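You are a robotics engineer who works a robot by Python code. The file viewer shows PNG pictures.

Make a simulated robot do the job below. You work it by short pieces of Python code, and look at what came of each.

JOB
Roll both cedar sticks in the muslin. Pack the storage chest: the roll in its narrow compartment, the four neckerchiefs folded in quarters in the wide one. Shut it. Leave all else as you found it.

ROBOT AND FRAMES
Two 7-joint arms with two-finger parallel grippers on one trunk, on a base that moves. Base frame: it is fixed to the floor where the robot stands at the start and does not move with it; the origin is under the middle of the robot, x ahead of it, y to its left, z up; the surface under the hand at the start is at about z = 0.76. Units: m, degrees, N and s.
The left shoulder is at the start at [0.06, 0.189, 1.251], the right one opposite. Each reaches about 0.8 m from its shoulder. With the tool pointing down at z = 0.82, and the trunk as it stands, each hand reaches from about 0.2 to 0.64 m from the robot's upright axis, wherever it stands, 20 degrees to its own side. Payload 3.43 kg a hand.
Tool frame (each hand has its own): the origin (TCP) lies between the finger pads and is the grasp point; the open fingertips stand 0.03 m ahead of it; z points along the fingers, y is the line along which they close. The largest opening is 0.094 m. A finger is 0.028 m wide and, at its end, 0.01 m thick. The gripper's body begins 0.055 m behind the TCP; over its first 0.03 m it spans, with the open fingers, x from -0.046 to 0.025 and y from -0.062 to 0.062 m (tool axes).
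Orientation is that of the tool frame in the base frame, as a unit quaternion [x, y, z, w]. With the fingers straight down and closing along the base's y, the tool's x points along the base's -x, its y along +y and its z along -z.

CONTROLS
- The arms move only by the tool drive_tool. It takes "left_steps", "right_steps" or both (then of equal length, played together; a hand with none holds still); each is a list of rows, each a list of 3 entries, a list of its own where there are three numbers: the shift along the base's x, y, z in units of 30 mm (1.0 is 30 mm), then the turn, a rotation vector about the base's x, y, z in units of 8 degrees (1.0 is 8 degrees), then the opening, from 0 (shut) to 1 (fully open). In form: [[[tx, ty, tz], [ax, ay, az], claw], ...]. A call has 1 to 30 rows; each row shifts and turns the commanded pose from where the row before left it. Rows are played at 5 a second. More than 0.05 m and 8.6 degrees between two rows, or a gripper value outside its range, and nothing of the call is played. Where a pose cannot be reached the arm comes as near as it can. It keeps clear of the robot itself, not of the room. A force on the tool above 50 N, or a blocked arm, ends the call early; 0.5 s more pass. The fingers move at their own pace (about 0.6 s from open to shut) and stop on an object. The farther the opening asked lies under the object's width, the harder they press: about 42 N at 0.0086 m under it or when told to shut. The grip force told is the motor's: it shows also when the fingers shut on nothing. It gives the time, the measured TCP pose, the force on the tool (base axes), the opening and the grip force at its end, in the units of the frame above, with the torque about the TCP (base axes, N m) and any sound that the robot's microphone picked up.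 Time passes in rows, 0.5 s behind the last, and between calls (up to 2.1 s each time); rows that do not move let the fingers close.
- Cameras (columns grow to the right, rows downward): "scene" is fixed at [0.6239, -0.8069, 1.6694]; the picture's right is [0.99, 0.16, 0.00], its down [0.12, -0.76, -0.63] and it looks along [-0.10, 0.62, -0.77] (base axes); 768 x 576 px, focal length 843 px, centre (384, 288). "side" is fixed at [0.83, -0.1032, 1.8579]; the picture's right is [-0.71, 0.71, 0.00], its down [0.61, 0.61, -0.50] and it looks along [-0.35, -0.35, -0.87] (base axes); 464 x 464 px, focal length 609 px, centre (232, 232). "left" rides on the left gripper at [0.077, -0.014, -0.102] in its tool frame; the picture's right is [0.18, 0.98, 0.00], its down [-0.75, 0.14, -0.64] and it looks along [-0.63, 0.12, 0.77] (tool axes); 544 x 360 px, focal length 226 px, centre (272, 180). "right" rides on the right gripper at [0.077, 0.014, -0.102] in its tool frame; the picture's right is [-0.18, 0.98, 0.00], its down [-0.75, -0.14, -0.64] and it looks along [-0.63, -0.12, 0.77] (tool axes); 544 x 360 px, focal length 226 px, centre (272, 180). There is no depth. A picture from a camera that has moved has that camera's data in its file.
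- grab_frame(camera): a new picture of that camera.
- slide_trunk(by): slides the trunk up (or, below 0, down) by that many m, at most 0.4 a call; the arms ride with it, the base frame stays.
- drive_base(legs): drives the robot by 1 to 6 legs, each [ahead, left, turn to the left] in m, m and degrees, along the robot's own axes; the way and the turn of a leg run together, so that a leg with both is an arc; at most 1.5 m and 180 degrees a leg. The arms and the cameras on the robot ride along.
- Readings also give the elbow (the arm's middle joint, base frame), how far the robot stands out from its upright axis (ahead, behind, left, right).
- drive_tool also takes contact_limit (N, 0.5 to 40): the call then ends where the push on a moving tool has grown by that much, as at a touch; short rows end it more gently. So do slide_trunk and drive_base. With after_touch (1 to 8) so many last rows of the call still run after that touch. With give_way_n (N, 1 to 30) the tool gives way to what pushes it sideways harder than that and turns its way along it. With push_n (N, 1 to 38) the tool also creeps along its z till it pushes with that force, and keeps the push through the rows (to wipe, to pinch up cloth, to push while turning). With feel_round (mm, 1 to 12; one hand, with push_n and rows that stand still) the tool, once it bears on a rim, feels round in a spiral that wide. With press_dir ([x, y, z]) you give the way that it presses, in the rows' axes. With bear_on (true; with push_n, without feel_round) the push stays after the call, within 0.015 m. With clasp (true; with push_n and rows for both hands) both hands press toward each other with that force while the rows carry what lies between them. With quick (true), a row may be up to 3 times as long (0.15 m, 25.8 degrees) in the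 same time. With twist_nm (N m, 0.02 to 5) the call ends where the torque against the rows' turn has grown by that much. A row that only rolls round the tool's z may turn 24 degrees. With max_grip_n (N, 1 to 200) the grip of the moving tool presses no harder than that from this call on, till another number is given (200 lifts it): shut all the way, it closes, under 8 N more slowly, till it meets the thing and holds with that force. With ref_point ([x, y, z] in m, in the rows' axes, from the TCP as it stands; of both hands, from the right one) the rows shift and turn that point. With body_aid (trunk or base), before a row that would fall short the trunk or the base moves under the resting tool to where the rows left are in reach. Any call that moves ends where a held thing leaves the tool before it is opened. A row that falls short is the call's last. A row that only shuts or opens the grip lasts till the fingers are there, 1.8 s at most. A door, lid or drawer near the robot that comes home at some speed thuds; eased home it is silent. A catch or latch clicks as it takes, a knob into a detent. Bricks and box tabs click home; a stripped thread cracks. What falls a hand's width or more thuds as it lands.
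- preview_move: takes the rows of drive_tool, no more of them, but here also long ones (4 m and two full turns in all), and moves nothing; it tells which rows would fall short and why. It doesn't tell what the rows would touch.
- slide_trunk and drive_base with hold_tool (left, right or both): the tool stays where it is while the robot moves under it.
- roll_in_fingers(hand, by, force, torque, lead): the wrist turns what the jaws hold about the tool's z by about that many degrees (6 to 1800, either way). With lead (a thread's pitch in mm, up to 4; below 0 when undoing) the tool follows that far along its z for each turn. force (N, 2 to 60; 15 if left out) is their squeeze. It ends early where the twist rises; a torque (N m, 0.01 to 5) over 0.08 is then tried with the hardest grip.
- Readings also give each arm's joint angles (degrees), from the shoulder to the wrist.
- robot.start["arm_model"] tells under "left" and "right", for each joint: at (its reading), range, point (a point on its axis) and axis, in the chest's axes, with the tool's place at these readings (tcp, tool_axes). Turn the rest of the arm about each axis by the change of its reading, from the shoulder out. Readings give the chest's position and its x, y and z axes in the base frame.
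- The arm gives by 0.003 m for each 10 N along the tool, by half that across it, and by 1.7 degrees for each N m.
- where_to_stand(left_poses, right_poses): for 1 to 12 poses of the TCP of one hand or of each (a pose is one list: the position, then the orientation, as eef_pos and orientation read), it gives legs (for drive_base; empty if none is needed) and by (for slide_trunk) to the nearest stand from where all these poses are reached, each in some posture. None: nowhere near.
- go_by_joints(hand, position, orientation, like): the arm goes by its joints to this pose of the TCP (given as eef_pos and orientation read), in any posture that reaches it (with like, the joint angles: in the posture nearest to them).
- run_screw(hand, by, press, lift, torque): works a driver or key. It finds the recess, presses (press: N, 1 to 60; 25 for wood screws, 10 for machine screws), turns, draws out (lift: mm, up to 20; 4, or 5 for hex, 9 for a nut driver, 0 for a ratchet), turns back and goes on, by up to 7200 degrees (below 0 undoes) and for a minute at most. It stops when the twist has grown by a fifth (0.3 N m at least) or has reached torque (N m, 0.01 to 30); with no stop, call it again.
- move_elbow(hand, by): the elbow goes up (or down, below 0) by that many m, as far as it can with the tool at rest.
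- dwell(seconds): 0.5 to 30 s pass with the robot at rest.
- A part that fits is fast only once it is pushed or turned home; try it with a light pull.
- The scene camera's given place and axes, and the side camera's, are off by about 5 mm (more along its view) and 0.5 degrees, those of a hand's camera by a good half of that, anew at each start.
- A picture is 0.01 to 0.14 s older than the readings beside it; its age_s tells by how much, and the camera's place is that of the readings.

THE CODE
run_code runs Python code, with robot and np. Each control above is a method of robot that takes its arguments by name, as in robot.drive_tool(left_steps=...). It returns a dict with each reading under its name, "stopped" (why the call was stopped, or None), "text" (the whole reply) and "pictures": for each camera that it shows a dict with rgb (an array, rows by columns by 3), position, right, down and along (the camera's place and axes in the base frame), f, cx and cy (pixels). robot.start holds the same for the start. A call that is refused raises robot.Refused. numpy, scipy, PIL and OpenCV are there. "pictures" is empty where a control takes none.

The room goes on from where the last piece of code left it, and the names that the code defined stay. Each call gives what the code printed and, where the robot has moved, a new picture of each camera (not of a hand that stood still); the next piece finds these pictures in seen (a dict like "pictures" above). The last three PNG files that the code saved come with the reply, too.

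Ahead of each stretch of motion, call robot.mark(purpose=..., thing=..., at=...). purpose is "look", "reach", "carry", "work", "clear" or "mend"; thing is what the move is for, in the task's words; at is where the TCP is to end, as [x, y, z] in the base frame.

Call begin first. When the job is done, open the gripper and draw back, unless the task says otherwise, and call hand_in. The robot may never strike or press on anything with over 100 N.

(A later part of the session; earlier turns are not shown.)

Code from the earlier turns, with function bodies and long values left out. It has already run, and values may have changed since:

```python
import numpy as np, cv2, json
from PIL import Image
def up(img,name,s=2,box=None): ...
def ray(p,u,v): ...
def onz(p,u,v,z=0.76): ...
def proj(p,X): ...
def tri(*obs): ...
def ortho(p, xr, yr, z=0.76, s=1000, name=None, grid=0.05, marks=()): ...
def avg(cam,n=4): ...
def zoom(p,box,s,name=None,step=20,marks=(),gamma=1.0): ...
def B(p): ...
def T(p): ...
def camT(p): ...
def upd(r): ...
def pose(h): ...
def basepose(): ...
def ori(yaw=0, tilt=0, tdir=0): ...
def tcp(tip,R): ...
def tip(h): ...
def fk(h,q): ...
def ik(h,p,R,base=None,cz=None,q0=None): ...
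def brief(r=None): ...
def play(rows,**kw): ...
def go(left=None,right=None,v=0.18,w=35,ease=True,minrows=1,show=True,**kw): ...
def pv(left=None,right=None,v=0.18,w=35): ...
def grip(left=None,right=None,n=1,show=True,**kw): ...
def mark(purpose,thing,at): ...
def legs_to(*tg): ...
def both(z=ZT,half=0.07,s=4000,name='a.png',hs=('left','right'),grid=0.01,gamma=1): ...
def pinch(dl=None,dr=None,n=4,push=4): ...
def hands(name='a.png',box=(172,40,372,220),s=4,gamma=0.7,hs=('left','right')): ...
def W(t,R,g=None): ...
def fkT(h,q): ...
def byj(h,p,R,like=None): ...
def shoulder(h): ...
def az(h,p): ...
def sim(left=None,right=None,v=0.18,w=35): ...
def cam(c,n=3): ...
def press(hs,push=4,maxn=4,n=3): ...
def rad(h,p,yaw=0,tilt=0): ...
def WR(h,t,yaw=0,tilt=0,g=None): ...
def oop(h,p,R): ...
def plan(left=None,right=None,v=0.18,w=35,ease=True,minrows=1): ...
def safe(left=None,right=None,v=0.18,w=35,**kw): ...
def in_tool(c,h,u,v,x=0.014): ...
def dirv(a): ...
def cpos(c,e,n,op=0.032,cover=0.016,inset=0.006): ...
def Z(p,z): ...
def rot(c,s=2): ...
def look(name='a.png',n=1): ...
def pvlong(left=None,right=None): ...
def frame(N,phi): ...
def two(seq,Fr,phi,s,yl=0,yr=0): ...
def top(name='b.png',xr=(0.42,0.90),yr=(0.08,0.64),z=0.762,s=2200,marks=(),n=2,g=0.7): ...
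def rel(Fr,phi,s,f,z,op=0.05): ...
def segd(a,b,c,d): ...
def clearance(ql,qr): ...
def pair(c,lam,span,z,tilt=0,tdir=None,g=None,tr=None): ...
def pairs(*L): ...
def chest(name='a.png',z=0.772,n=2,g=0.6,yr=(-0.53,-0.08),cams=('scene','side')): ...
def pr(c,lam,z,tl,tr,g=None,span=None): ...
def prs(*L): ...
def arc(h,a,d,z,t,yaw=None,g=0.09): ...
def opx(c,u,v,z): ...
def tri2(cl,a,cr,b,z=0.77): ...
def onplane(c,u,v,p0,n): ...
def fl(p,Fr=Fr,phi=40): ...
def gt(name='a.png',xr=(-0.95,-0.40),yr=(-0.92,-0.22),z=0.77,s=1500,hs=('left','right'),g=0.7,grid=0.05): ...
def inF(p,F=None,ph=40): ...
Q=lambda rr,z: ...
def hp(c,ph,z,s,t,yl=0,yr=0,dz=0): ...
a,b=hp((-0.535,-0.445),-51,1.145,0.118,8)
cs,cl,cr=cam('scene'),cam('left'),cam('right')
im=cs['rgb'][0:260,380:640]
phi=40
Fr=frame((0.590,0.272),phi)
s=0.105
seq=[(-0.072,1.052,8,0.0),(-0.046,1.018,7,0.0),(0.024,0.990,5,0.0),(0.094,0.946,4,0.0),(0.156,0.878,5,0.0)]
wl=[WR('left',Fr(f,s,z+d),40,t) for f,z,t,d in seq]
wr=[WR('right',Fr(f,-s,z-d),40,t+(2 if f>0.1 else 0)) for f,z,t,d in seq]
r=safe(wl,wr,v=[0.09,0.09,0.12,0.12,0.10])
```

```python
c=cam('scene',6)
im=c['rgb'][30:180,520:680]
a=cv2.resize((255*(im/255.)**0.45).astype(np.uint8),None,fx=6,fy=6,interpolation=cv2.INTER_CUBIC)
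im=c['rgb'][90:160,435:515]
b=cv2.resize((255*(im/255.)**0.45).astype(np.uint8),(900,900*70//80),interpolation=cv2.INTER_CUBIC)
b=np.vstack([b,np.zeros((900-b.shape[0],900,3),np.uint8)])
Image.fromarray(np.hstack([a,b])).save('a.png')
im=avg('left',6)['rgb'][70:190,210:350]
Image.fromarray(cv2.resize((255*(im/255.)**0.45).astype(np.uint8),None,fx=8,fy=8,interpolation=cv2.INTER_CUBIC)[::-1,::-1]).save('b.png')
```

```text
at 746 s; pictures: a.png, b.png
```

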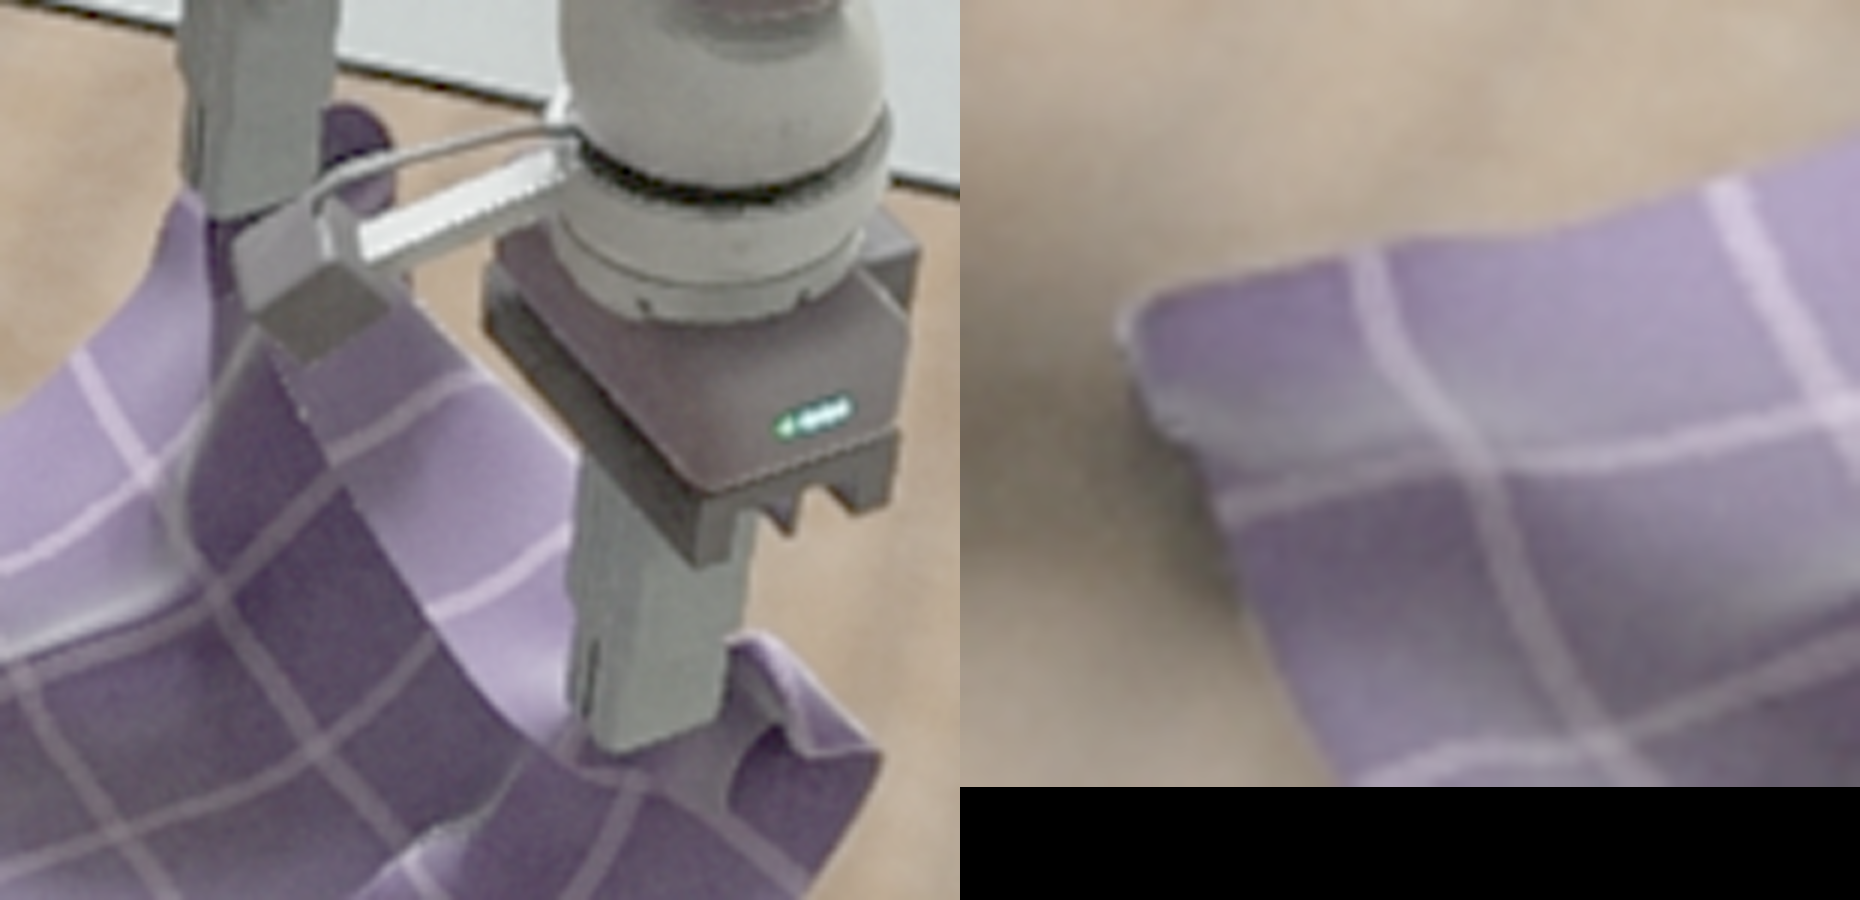

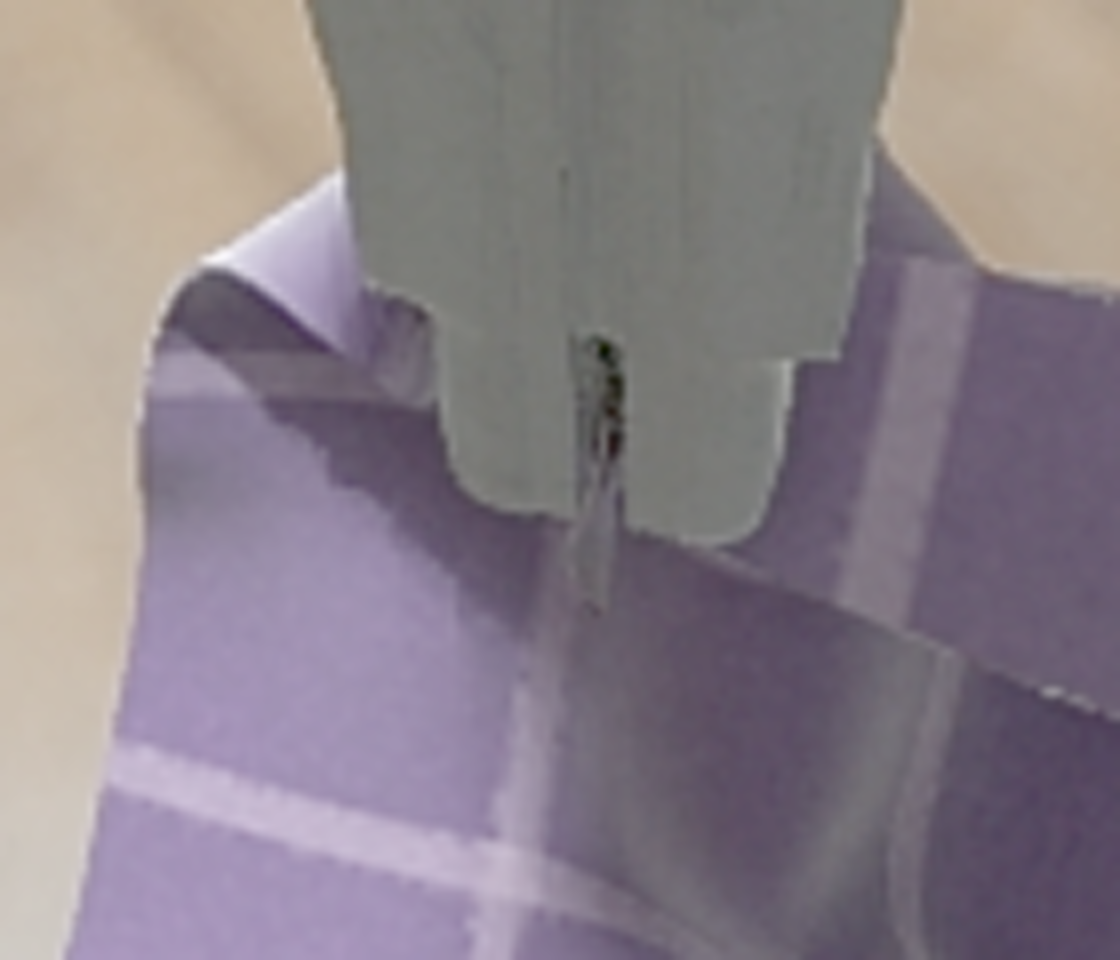

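```python
phi=38.8; F2=frame((0.5905,0.272),phi); F3=frame(F2(0,-0.004,0),phi)
seq=[(0.112,0.878,0),(0.073,0.840,0),(0.040,0.795,0),(0.028,0.775,0)]
wl=[WR('left',F3(f,s,z),phi,t) for (f,z,_),t in zip(seq,(1,-1,-2,-2))]; wr=[WR('right',F3(f,-s,z),phi,0) for f,z,t in seq]
sim(wl,wr,0.1)
mark('work','purple neckerchief',F3(0.028,-s,0.775))
r=safe(wl,wr,v=[0.10,0.10,0.09,0.05])
top(xr=(0.42,0.86),yr=(0.08,0.58),s=2400)
both(z=0.765,half=0.07,s=5000,name='a.png',gamma=0.55)
```

```text
left [(0, 14, 53), (0, 14, 56), (0, 11, 59), (0, 9, 63), (0, 7, 65)]
right [(0, 41, -25), (0, 39, -27), (0, 32, -28), (0, 28, -30), (0, 25, -31)]
  l tip [0.5502 0.3671 0.7747] z [-0.02  0.01 -1.  ] y [-0.63  0.77  0.03] w 0.0021 g 41.9 F [-0.6 -0.3  0.1] q [-27, 61, 37, 78, -1, 6, 67]
  r tip [0.6804 0.2039 0.7755] z [ 0. -0. -1.] y [-0.63  0.78 -0.  ] w 0.0017 g 42.3 F [-0.   0.2  1.9] q [-8, 70, 31, 56, 0, 23, -31]
  t 749.9 base [0.183 0.329 0.3  ] cz 1.2552 stopped: None
  >> left joints allow a turn about the tool's z of: [240.0, -110.0] | right joints allow a turn about the tool's z of: [200.0, -140.0]
at 750 s; pictures: scene, right, left, side, b.png, a.png
```

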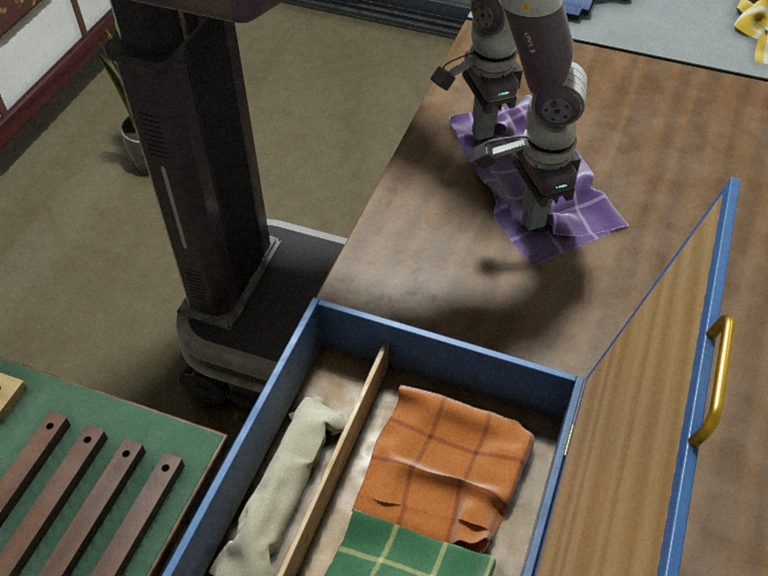

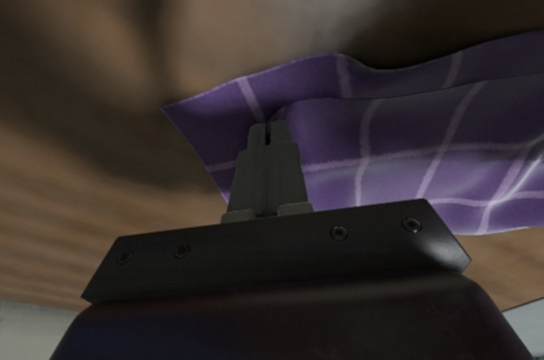

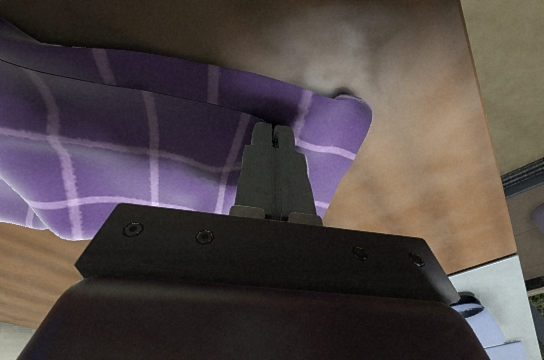

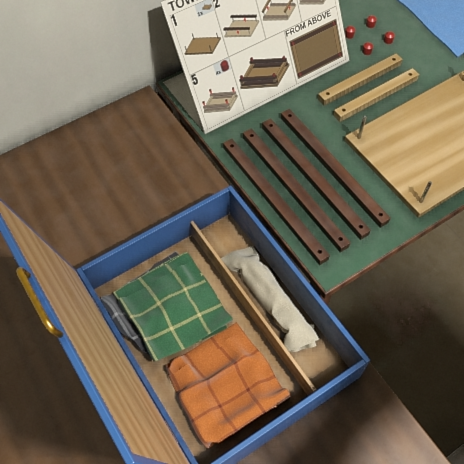

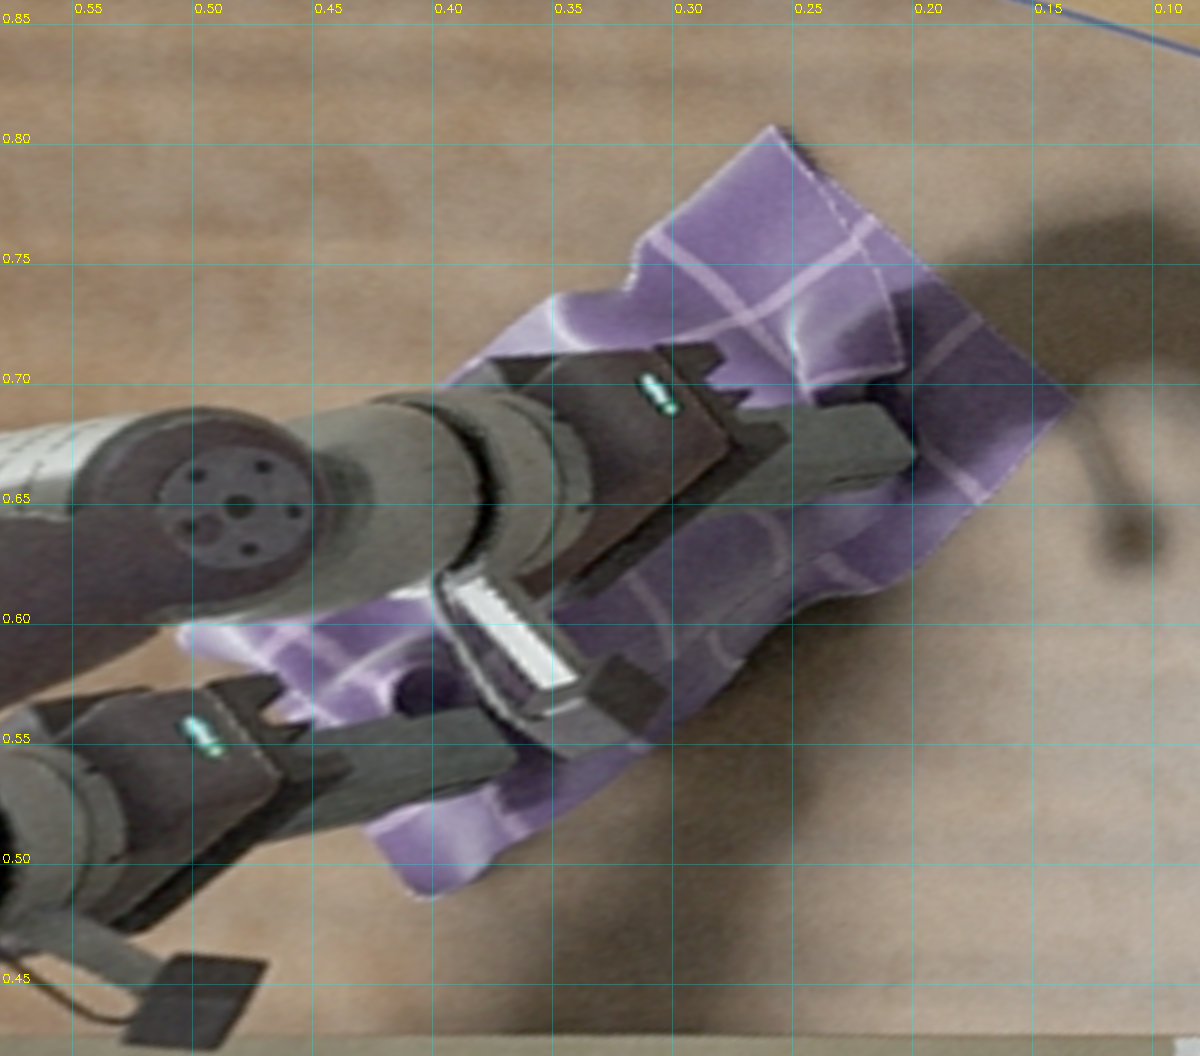

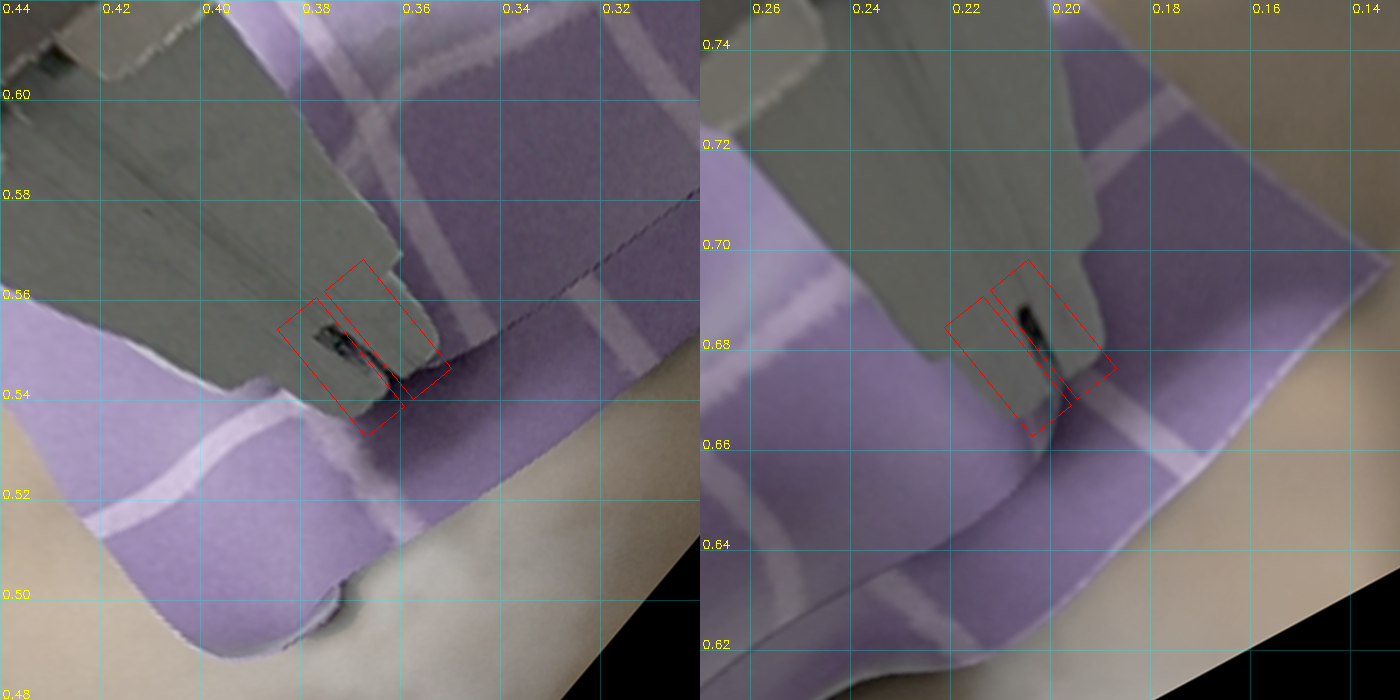

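```python
F3=frame(F2(0,-0.021,0),phi)
wl=[WR('left',F3(0.028,s+0.008,0.782),phi,-2,0.0),WR('left',F3(0.027,s,0.776),phi,-2,0.0)]
wr=[WR('right',F3(0.029,-s+0.008,0.783),phi,0,0.0),WR('right',F3(0.029,-s,0.777),phi,0,0.0)]
r=safe(wl,wr,v=0.03,show=False)
mark('clear','purple neckerchief',F3(0.029,-s-0.025,0.845))
wl=[WR('left',F3(0.027,s+0.025,0.776),phi,-2,0.05),WR('left',F3(0.034,s+0.025,0.84),phi,-2,0.05)]
wr=[WR('right',F3(0.029,-s-0.025,0.777),phi,0,0.05),WR('right',F3(0.029,-s-0.025,0.845),phi,0,0.05)]
r=safe(wl,wr,v=[0.04,0.10])
top(xr=(0.42,0.86),yr=(0.08,0.58),s=2400)
hands('a.png',box=(22,10,522,230),s=2,gamma=0.55)
```

```text
l tip [0.5487 0.3777 0.8399] z [-0.04  0.01 -1.  ] y [-0.62  0.78  0.03] w 0.0502 g 0.1 F [-0.3 -0.5 -0.2] q [-25, 48, 38, 88, 2, 8, 62]
  r tip [0.7074 0.1731 0.8455] z [-0.  0. -1.] y [-0.63  0.78  0.  ] w 0.0498 g 0.0 F [-0.4  0.3 -0.2] q [-3, 60, 30, 60, 0, 30, -35]
  t 754.1 base [0.183 0.329 0.3  ] cz 1.2552 stopped: None
  >> left joints allow a turn about the tool's z of: [230.0, -110.0] | right joints allow a turn about the tool's z of: [200.0, -130.0]
at 754 s; pictures: scene, right, left, side, b.png, a.png
```

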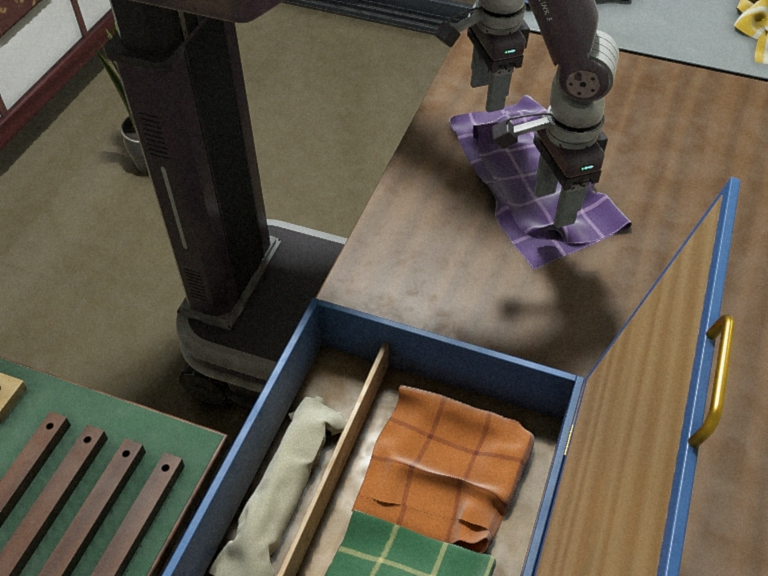

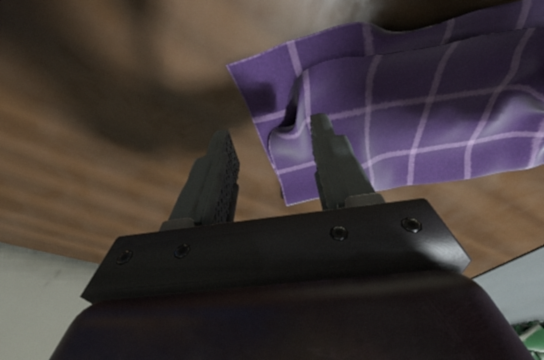

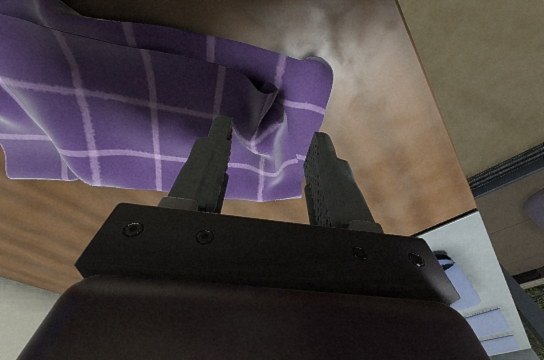

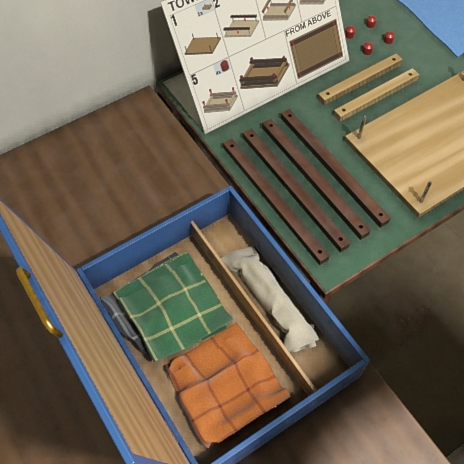

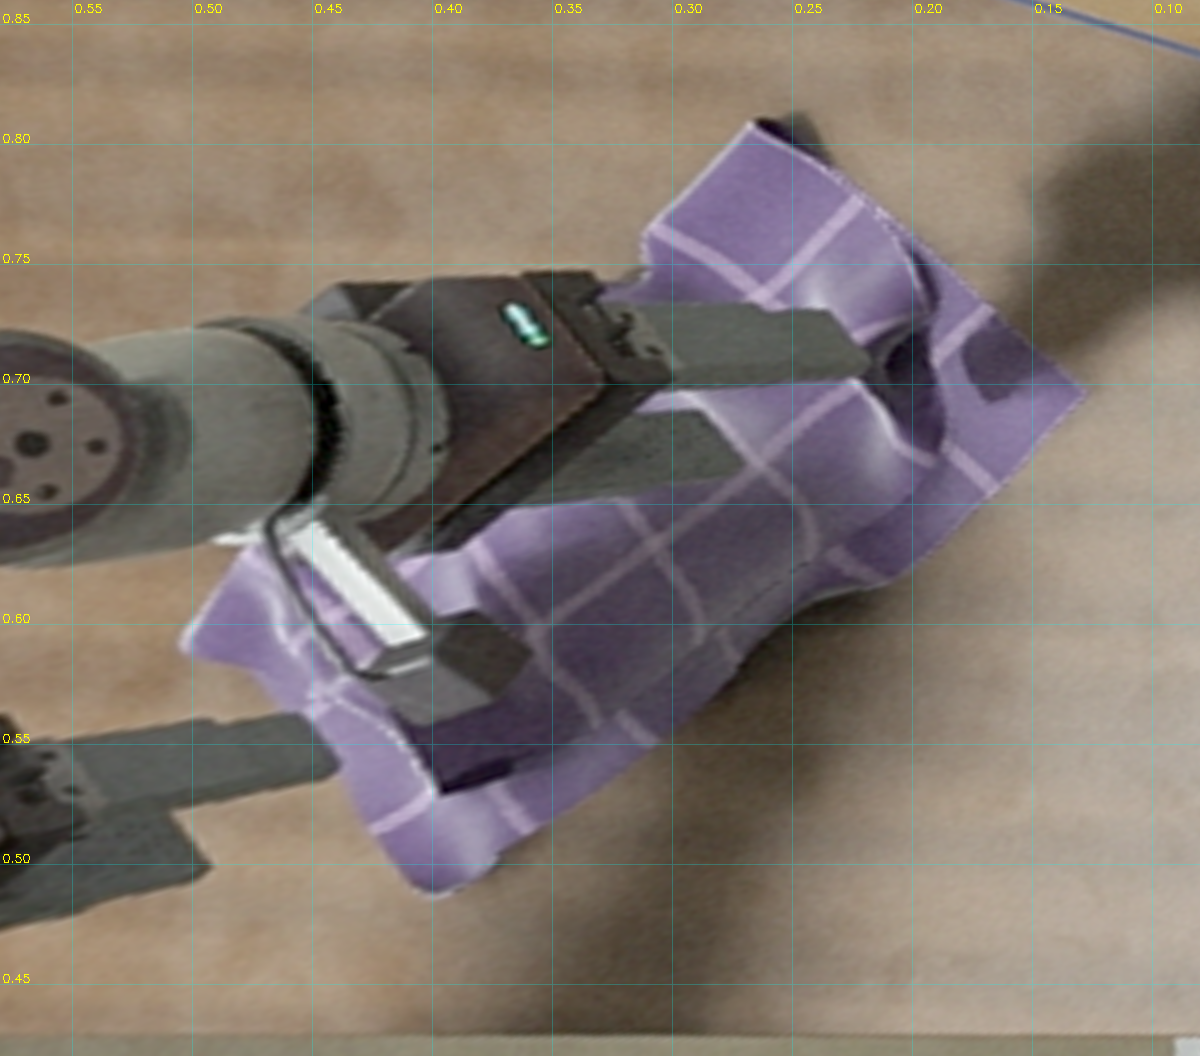

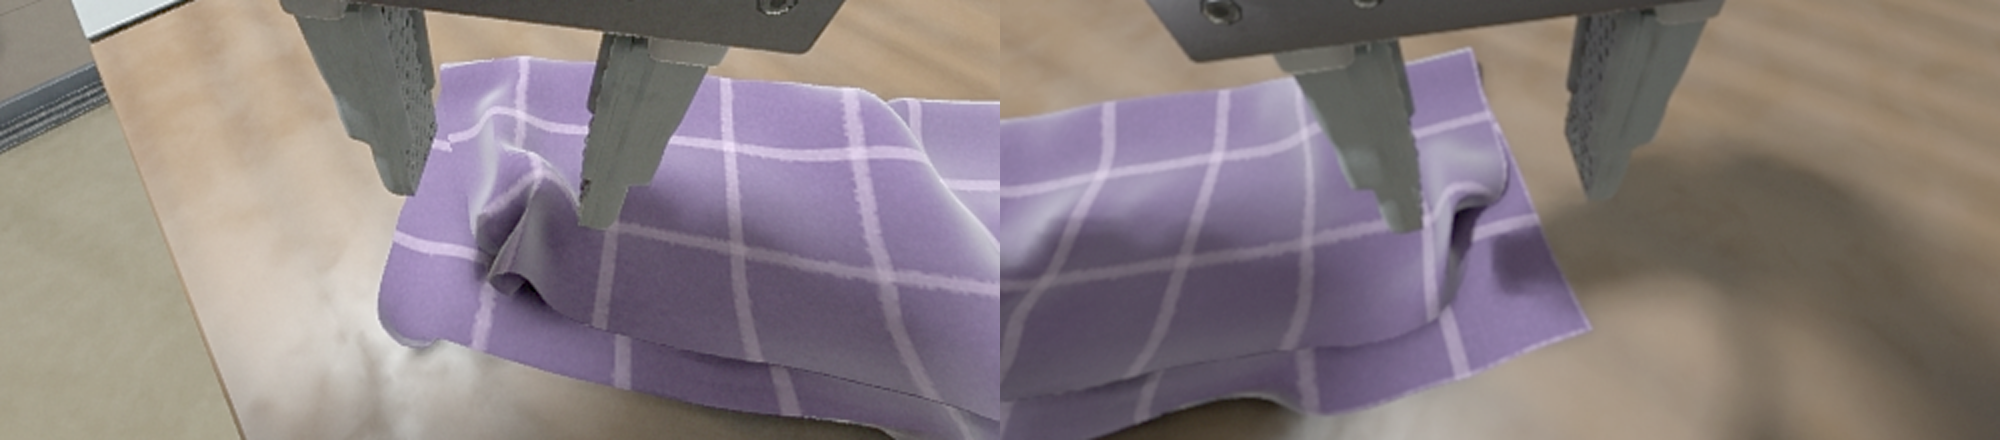

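```python
phi=38; F2=frame((0.588,0.268),phi)
ML=F2(0.148,0.0,0); MR=F2(0.011,0,0)
wl=[WR('left',(0.61,0.38,0.86),-10,0,0.046),WR('left',(0.68,0.368,0.85),-100,0,0.042),WR('left',(ML[0],ML[1],0.815),phi-180,0,0.042)]
wr=[WR('right',(0.68,0.195,0.855),phi,0,0.046),WR('right',(0.625,0.24,0.835),phi,1,0.042),WR('right',(MR[0],MR[1],0.805),phi,3,0.042)]
sim(wl,wr,0.14,w=42)
mark('reach','purple neckerchief',(MR[0],MR[1],0.765))
r=safe(wl,wr,v=0.14,w=42)
both(z=0.766,half=0.08,s=5000,name='a.png',gamma=0.55)
c=cam('scene',4); im=c['rgb'][80:280,430:660]
Image.fromarray(cv2.resize((255*(im/255.)**0.5).astype(np.uint8),None,fx=5,fy=5,interpolation=cv2.INTER_CUBIC)).save('b.png')
hands('c.png',box=(22,10,522,230),s=2,gamma=0.55)
```

```text
left [(1, 12, 48), (0, 14, 31), (0, 16, 14), (0, 19, -3), (0, 21, -20), (0, 23, -36), (0, 26, -53), (0, 28, -69), (0, 30, -86), (0, 32, -102), (0, 34, -119), (0, 34, -123)]
right [(0, 30, -34), (0, 28, -33), (0, 27, -31), (0, 25, -30), (0, 23, -29), (0, 21, -28), (0, 19, -27), (0, 17, -25), (0, 14, -23), (0, 11, -21), (0, 8, -19), (1, 8, -18)]
  l tip [0.7041 0.3597 0.8145] z [-0.  0. -1.] y [ 0.62 -0.78 -0.  ] w 0.0412 g 0.1 F [-0.3 -0.4  0.3] q [-20, 74, 19, 54, 0, 34, -122]
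  r tip [0.5968 0.2753 0.8043] z [ 0.05  0.01 -1.  ] y [-0.61  0.79 -0.02] w 0.0437 g 0.0 F [-0.4  0.   0.3] q [-21, 52, 44, 74, -4, 7, -12]
  t 759.1 base [0.183 0.329 0.3  ] cz 1.2552 stopped: None
  >> left joints allow a turn about the tool's z of: [50.0, -290.0] | right joints allow a turn about the tool's z of: [190.0, -310.0]
at 759 s; pictures: scene, right, left, side, a.png, b.png, c.png
```

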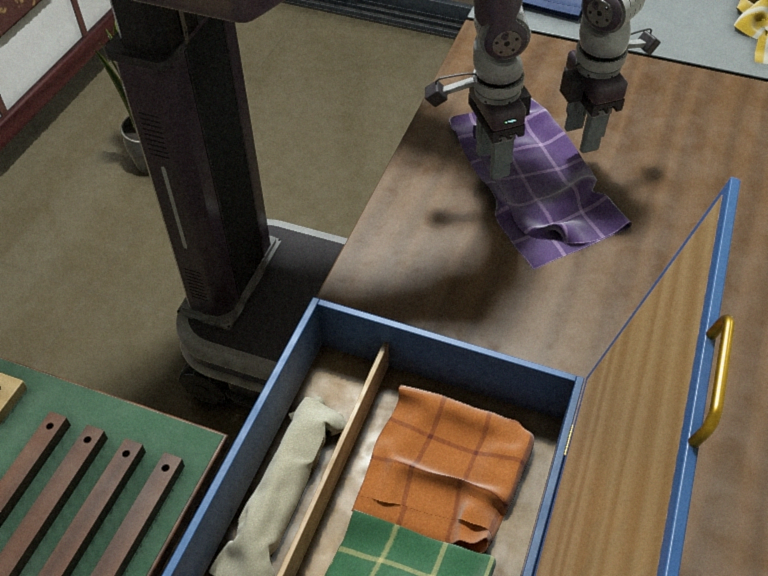

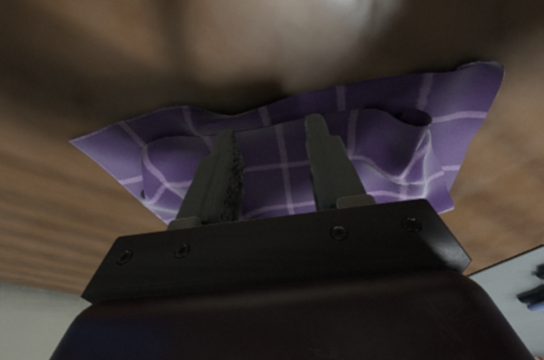

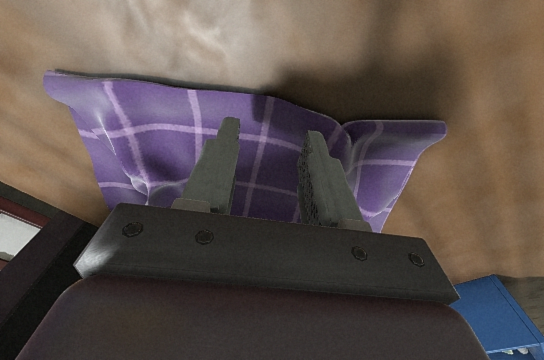

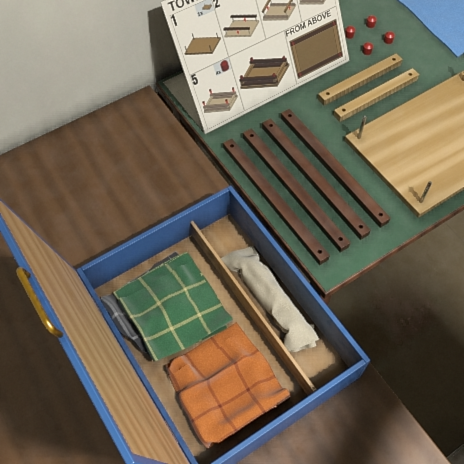

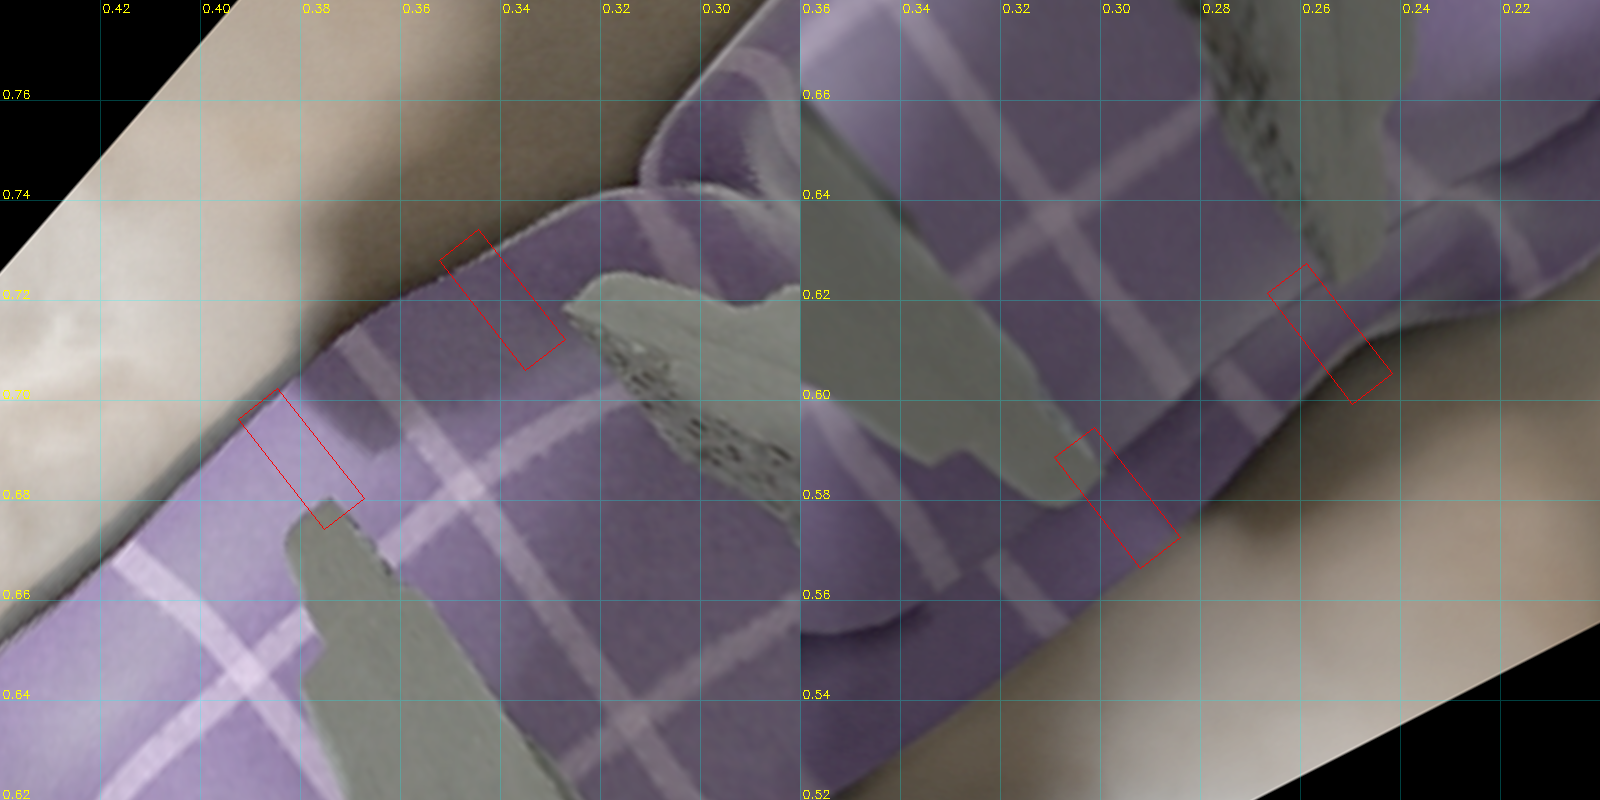

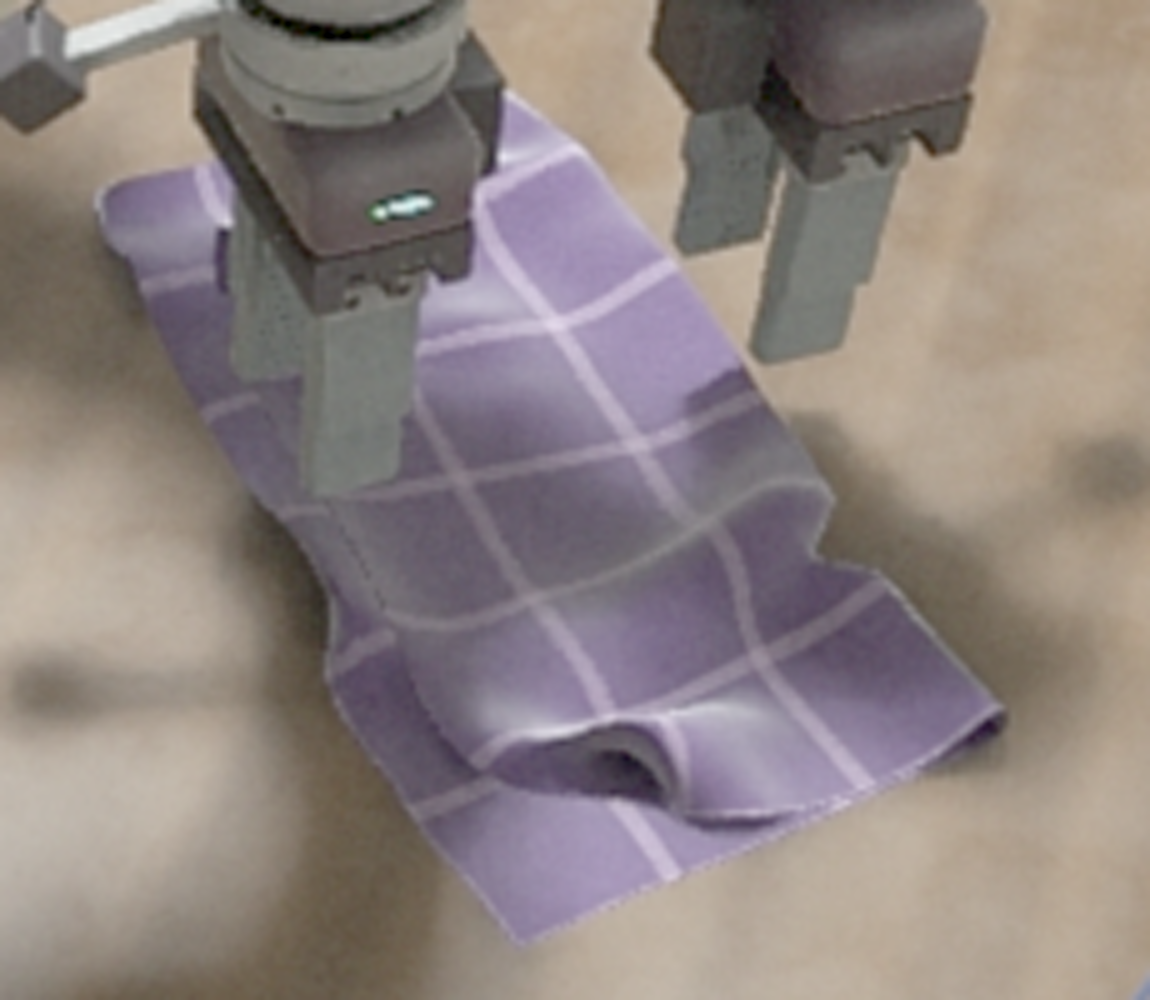

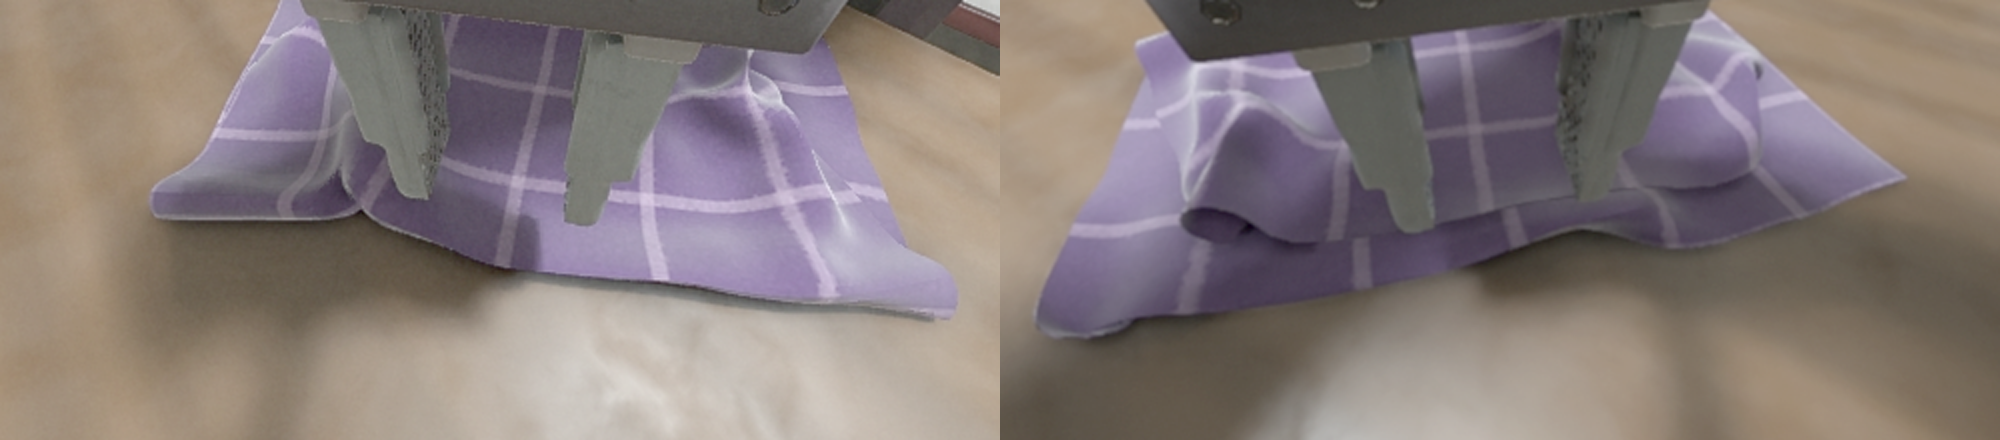

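```python
MR=F2(0.009,-0.005,0); ML=F2(0.148,0.0,0)
r=safe([WR('left',(ML[0],ML[1],0.765),phi-180,0,0.042)],[WR('right',(MR[0],MR[1],0.768),phi,3,0.042)],v=0.06,show=False)
both(z=0.763,half=0.06,s=5000,name='a.png',gamma=0.55)
r=press(['left','right'],push=10,maxn=3)
if min(T(r['right_force'])[2],T(r['left_force'])[2])>4:
    r=pinch(np.zeros(3),np.zeros(3),push=10)
else: brief(r)
hands('b.png',box=(72,30,472,220),s=2.4,gamma=0.55)
```

```text
press [np.float64(12.0), np.float64(10.3)] [np.float64(0.7592), np.float64(0.7641)]
  l tip [0.7059 0.3584 0.7592] z [-0.   -0.01 -1.  ] y [ 0.61 -0.79  0.  ] w 0.0025 g 21.1 F [-2.7 -0.1 12.1] q [-20, 87, 15, 43, 1, 35, -123]
  r tip [0.599  0.2708 0.7636] z [ 0.06  0.03 -1.  ] y [-0.62  0.78 -0.01] w 0.0 g 4.5 F [-0.6  0.3  9.6] q [-19, 62, 42, 68, 2, 5, -21]
  t 768.8 base [0.183 0.329 0.3  ] cz 1.2554 stopped: None
  >> left joints allow a turn about the tool's z of: [50.0, -290.0] | right joints allow a turn about the tool's z of: [350.0, -150.0]
at 769 s; pictures: scene, right, left, side, a.png, b.png
```

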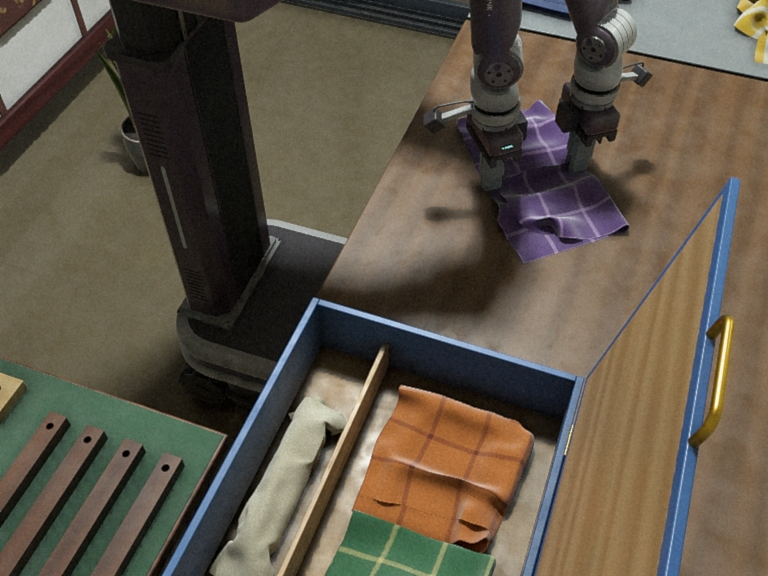

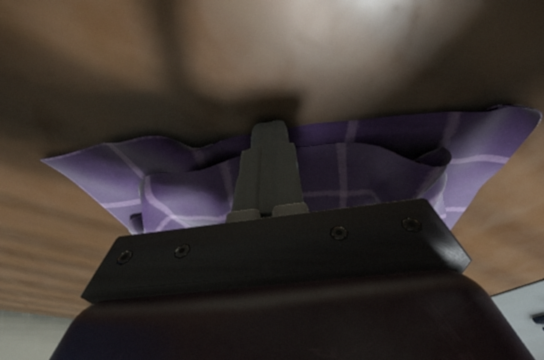

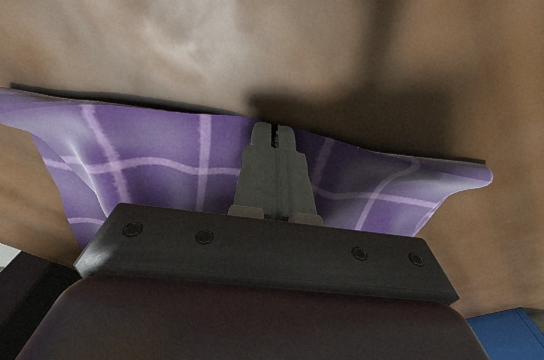

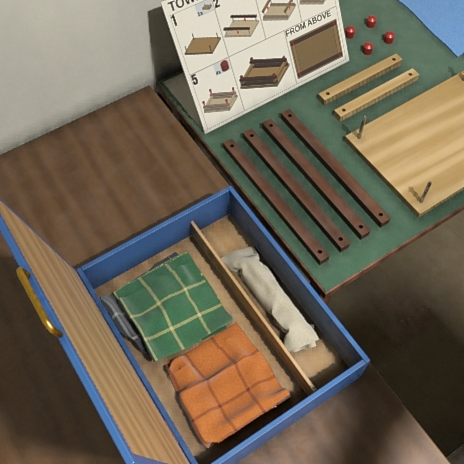

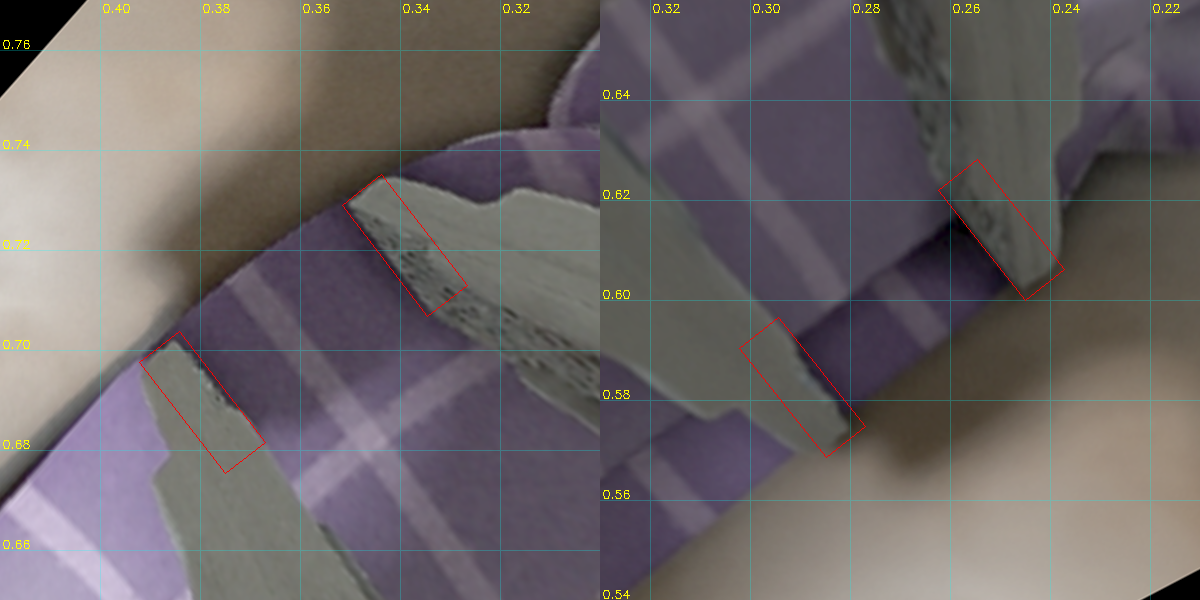

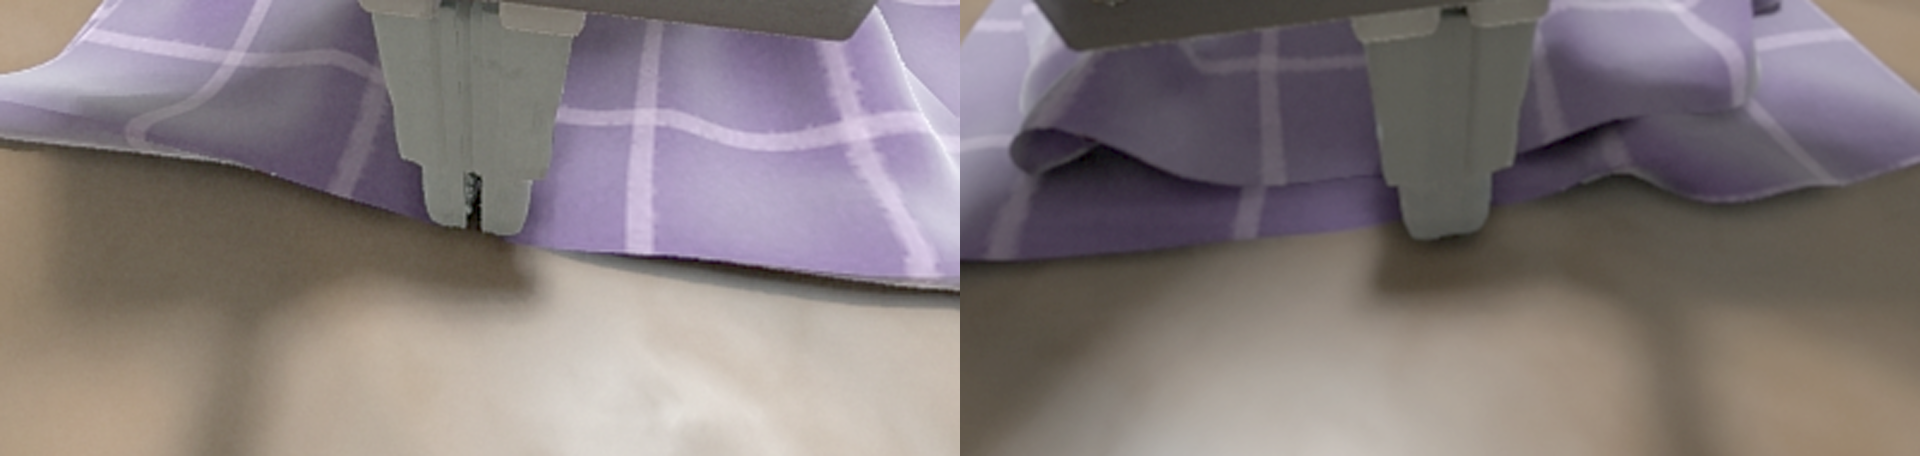

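```python
mark('mend','purple neckerchief',(MR[0],MR[1],0.79))
r=safe(None,[WR('right',(MR[0],MR[1],0.775),phi,3,0.0),WR('right',(MR[0],MR[1],0.792),phi,3,0.042)],v=[0.04,0.03])
both(z=0.764,half=0.08,s=6000,name='a.png',gamma=0.5,hs=('right',))
c=cam('scene',4); im=c['rgb'][80:280,430:660]
Image.fromarray(cv2.resize((255*(im/255.)**0.5).astype(np.uint8),None,fx=5,fy=5,interpolation=cv2.INTER_CUBIC)).save('b.png')
hands('c.png',box=(22,60,522,230),s=3.5,gamma=0.5,hs=('right',))
```

```text
l tip [0.706  0.3585 0.7593] z [-0.   -0.01 -1.  ] y [ 0.61 -0.79  0.  ] w 0.0025 g 20.8 F [-3.   0.1 12.1] q [-20, 87, 15, 43, 1, 35, -123]
  r tip [0.5972 0.2685 0.7874] z [ 0.04  0.01 -1.  ] y [-0.61  0.79 -0.02] w 0.042 g 0.1 F [-0.3  0.   0. ] q [-19, 57, 42, 72, -1, 7, -17]
  t 770.9 base [0.183 0.329 0.3  ] cz 1.2553 stopped: None
  >> right joints allow a turn about the tool's z of: [190.0, -150.0]
at 771 s; pictures: scene, right, side, a.png, b.png, c.png
```

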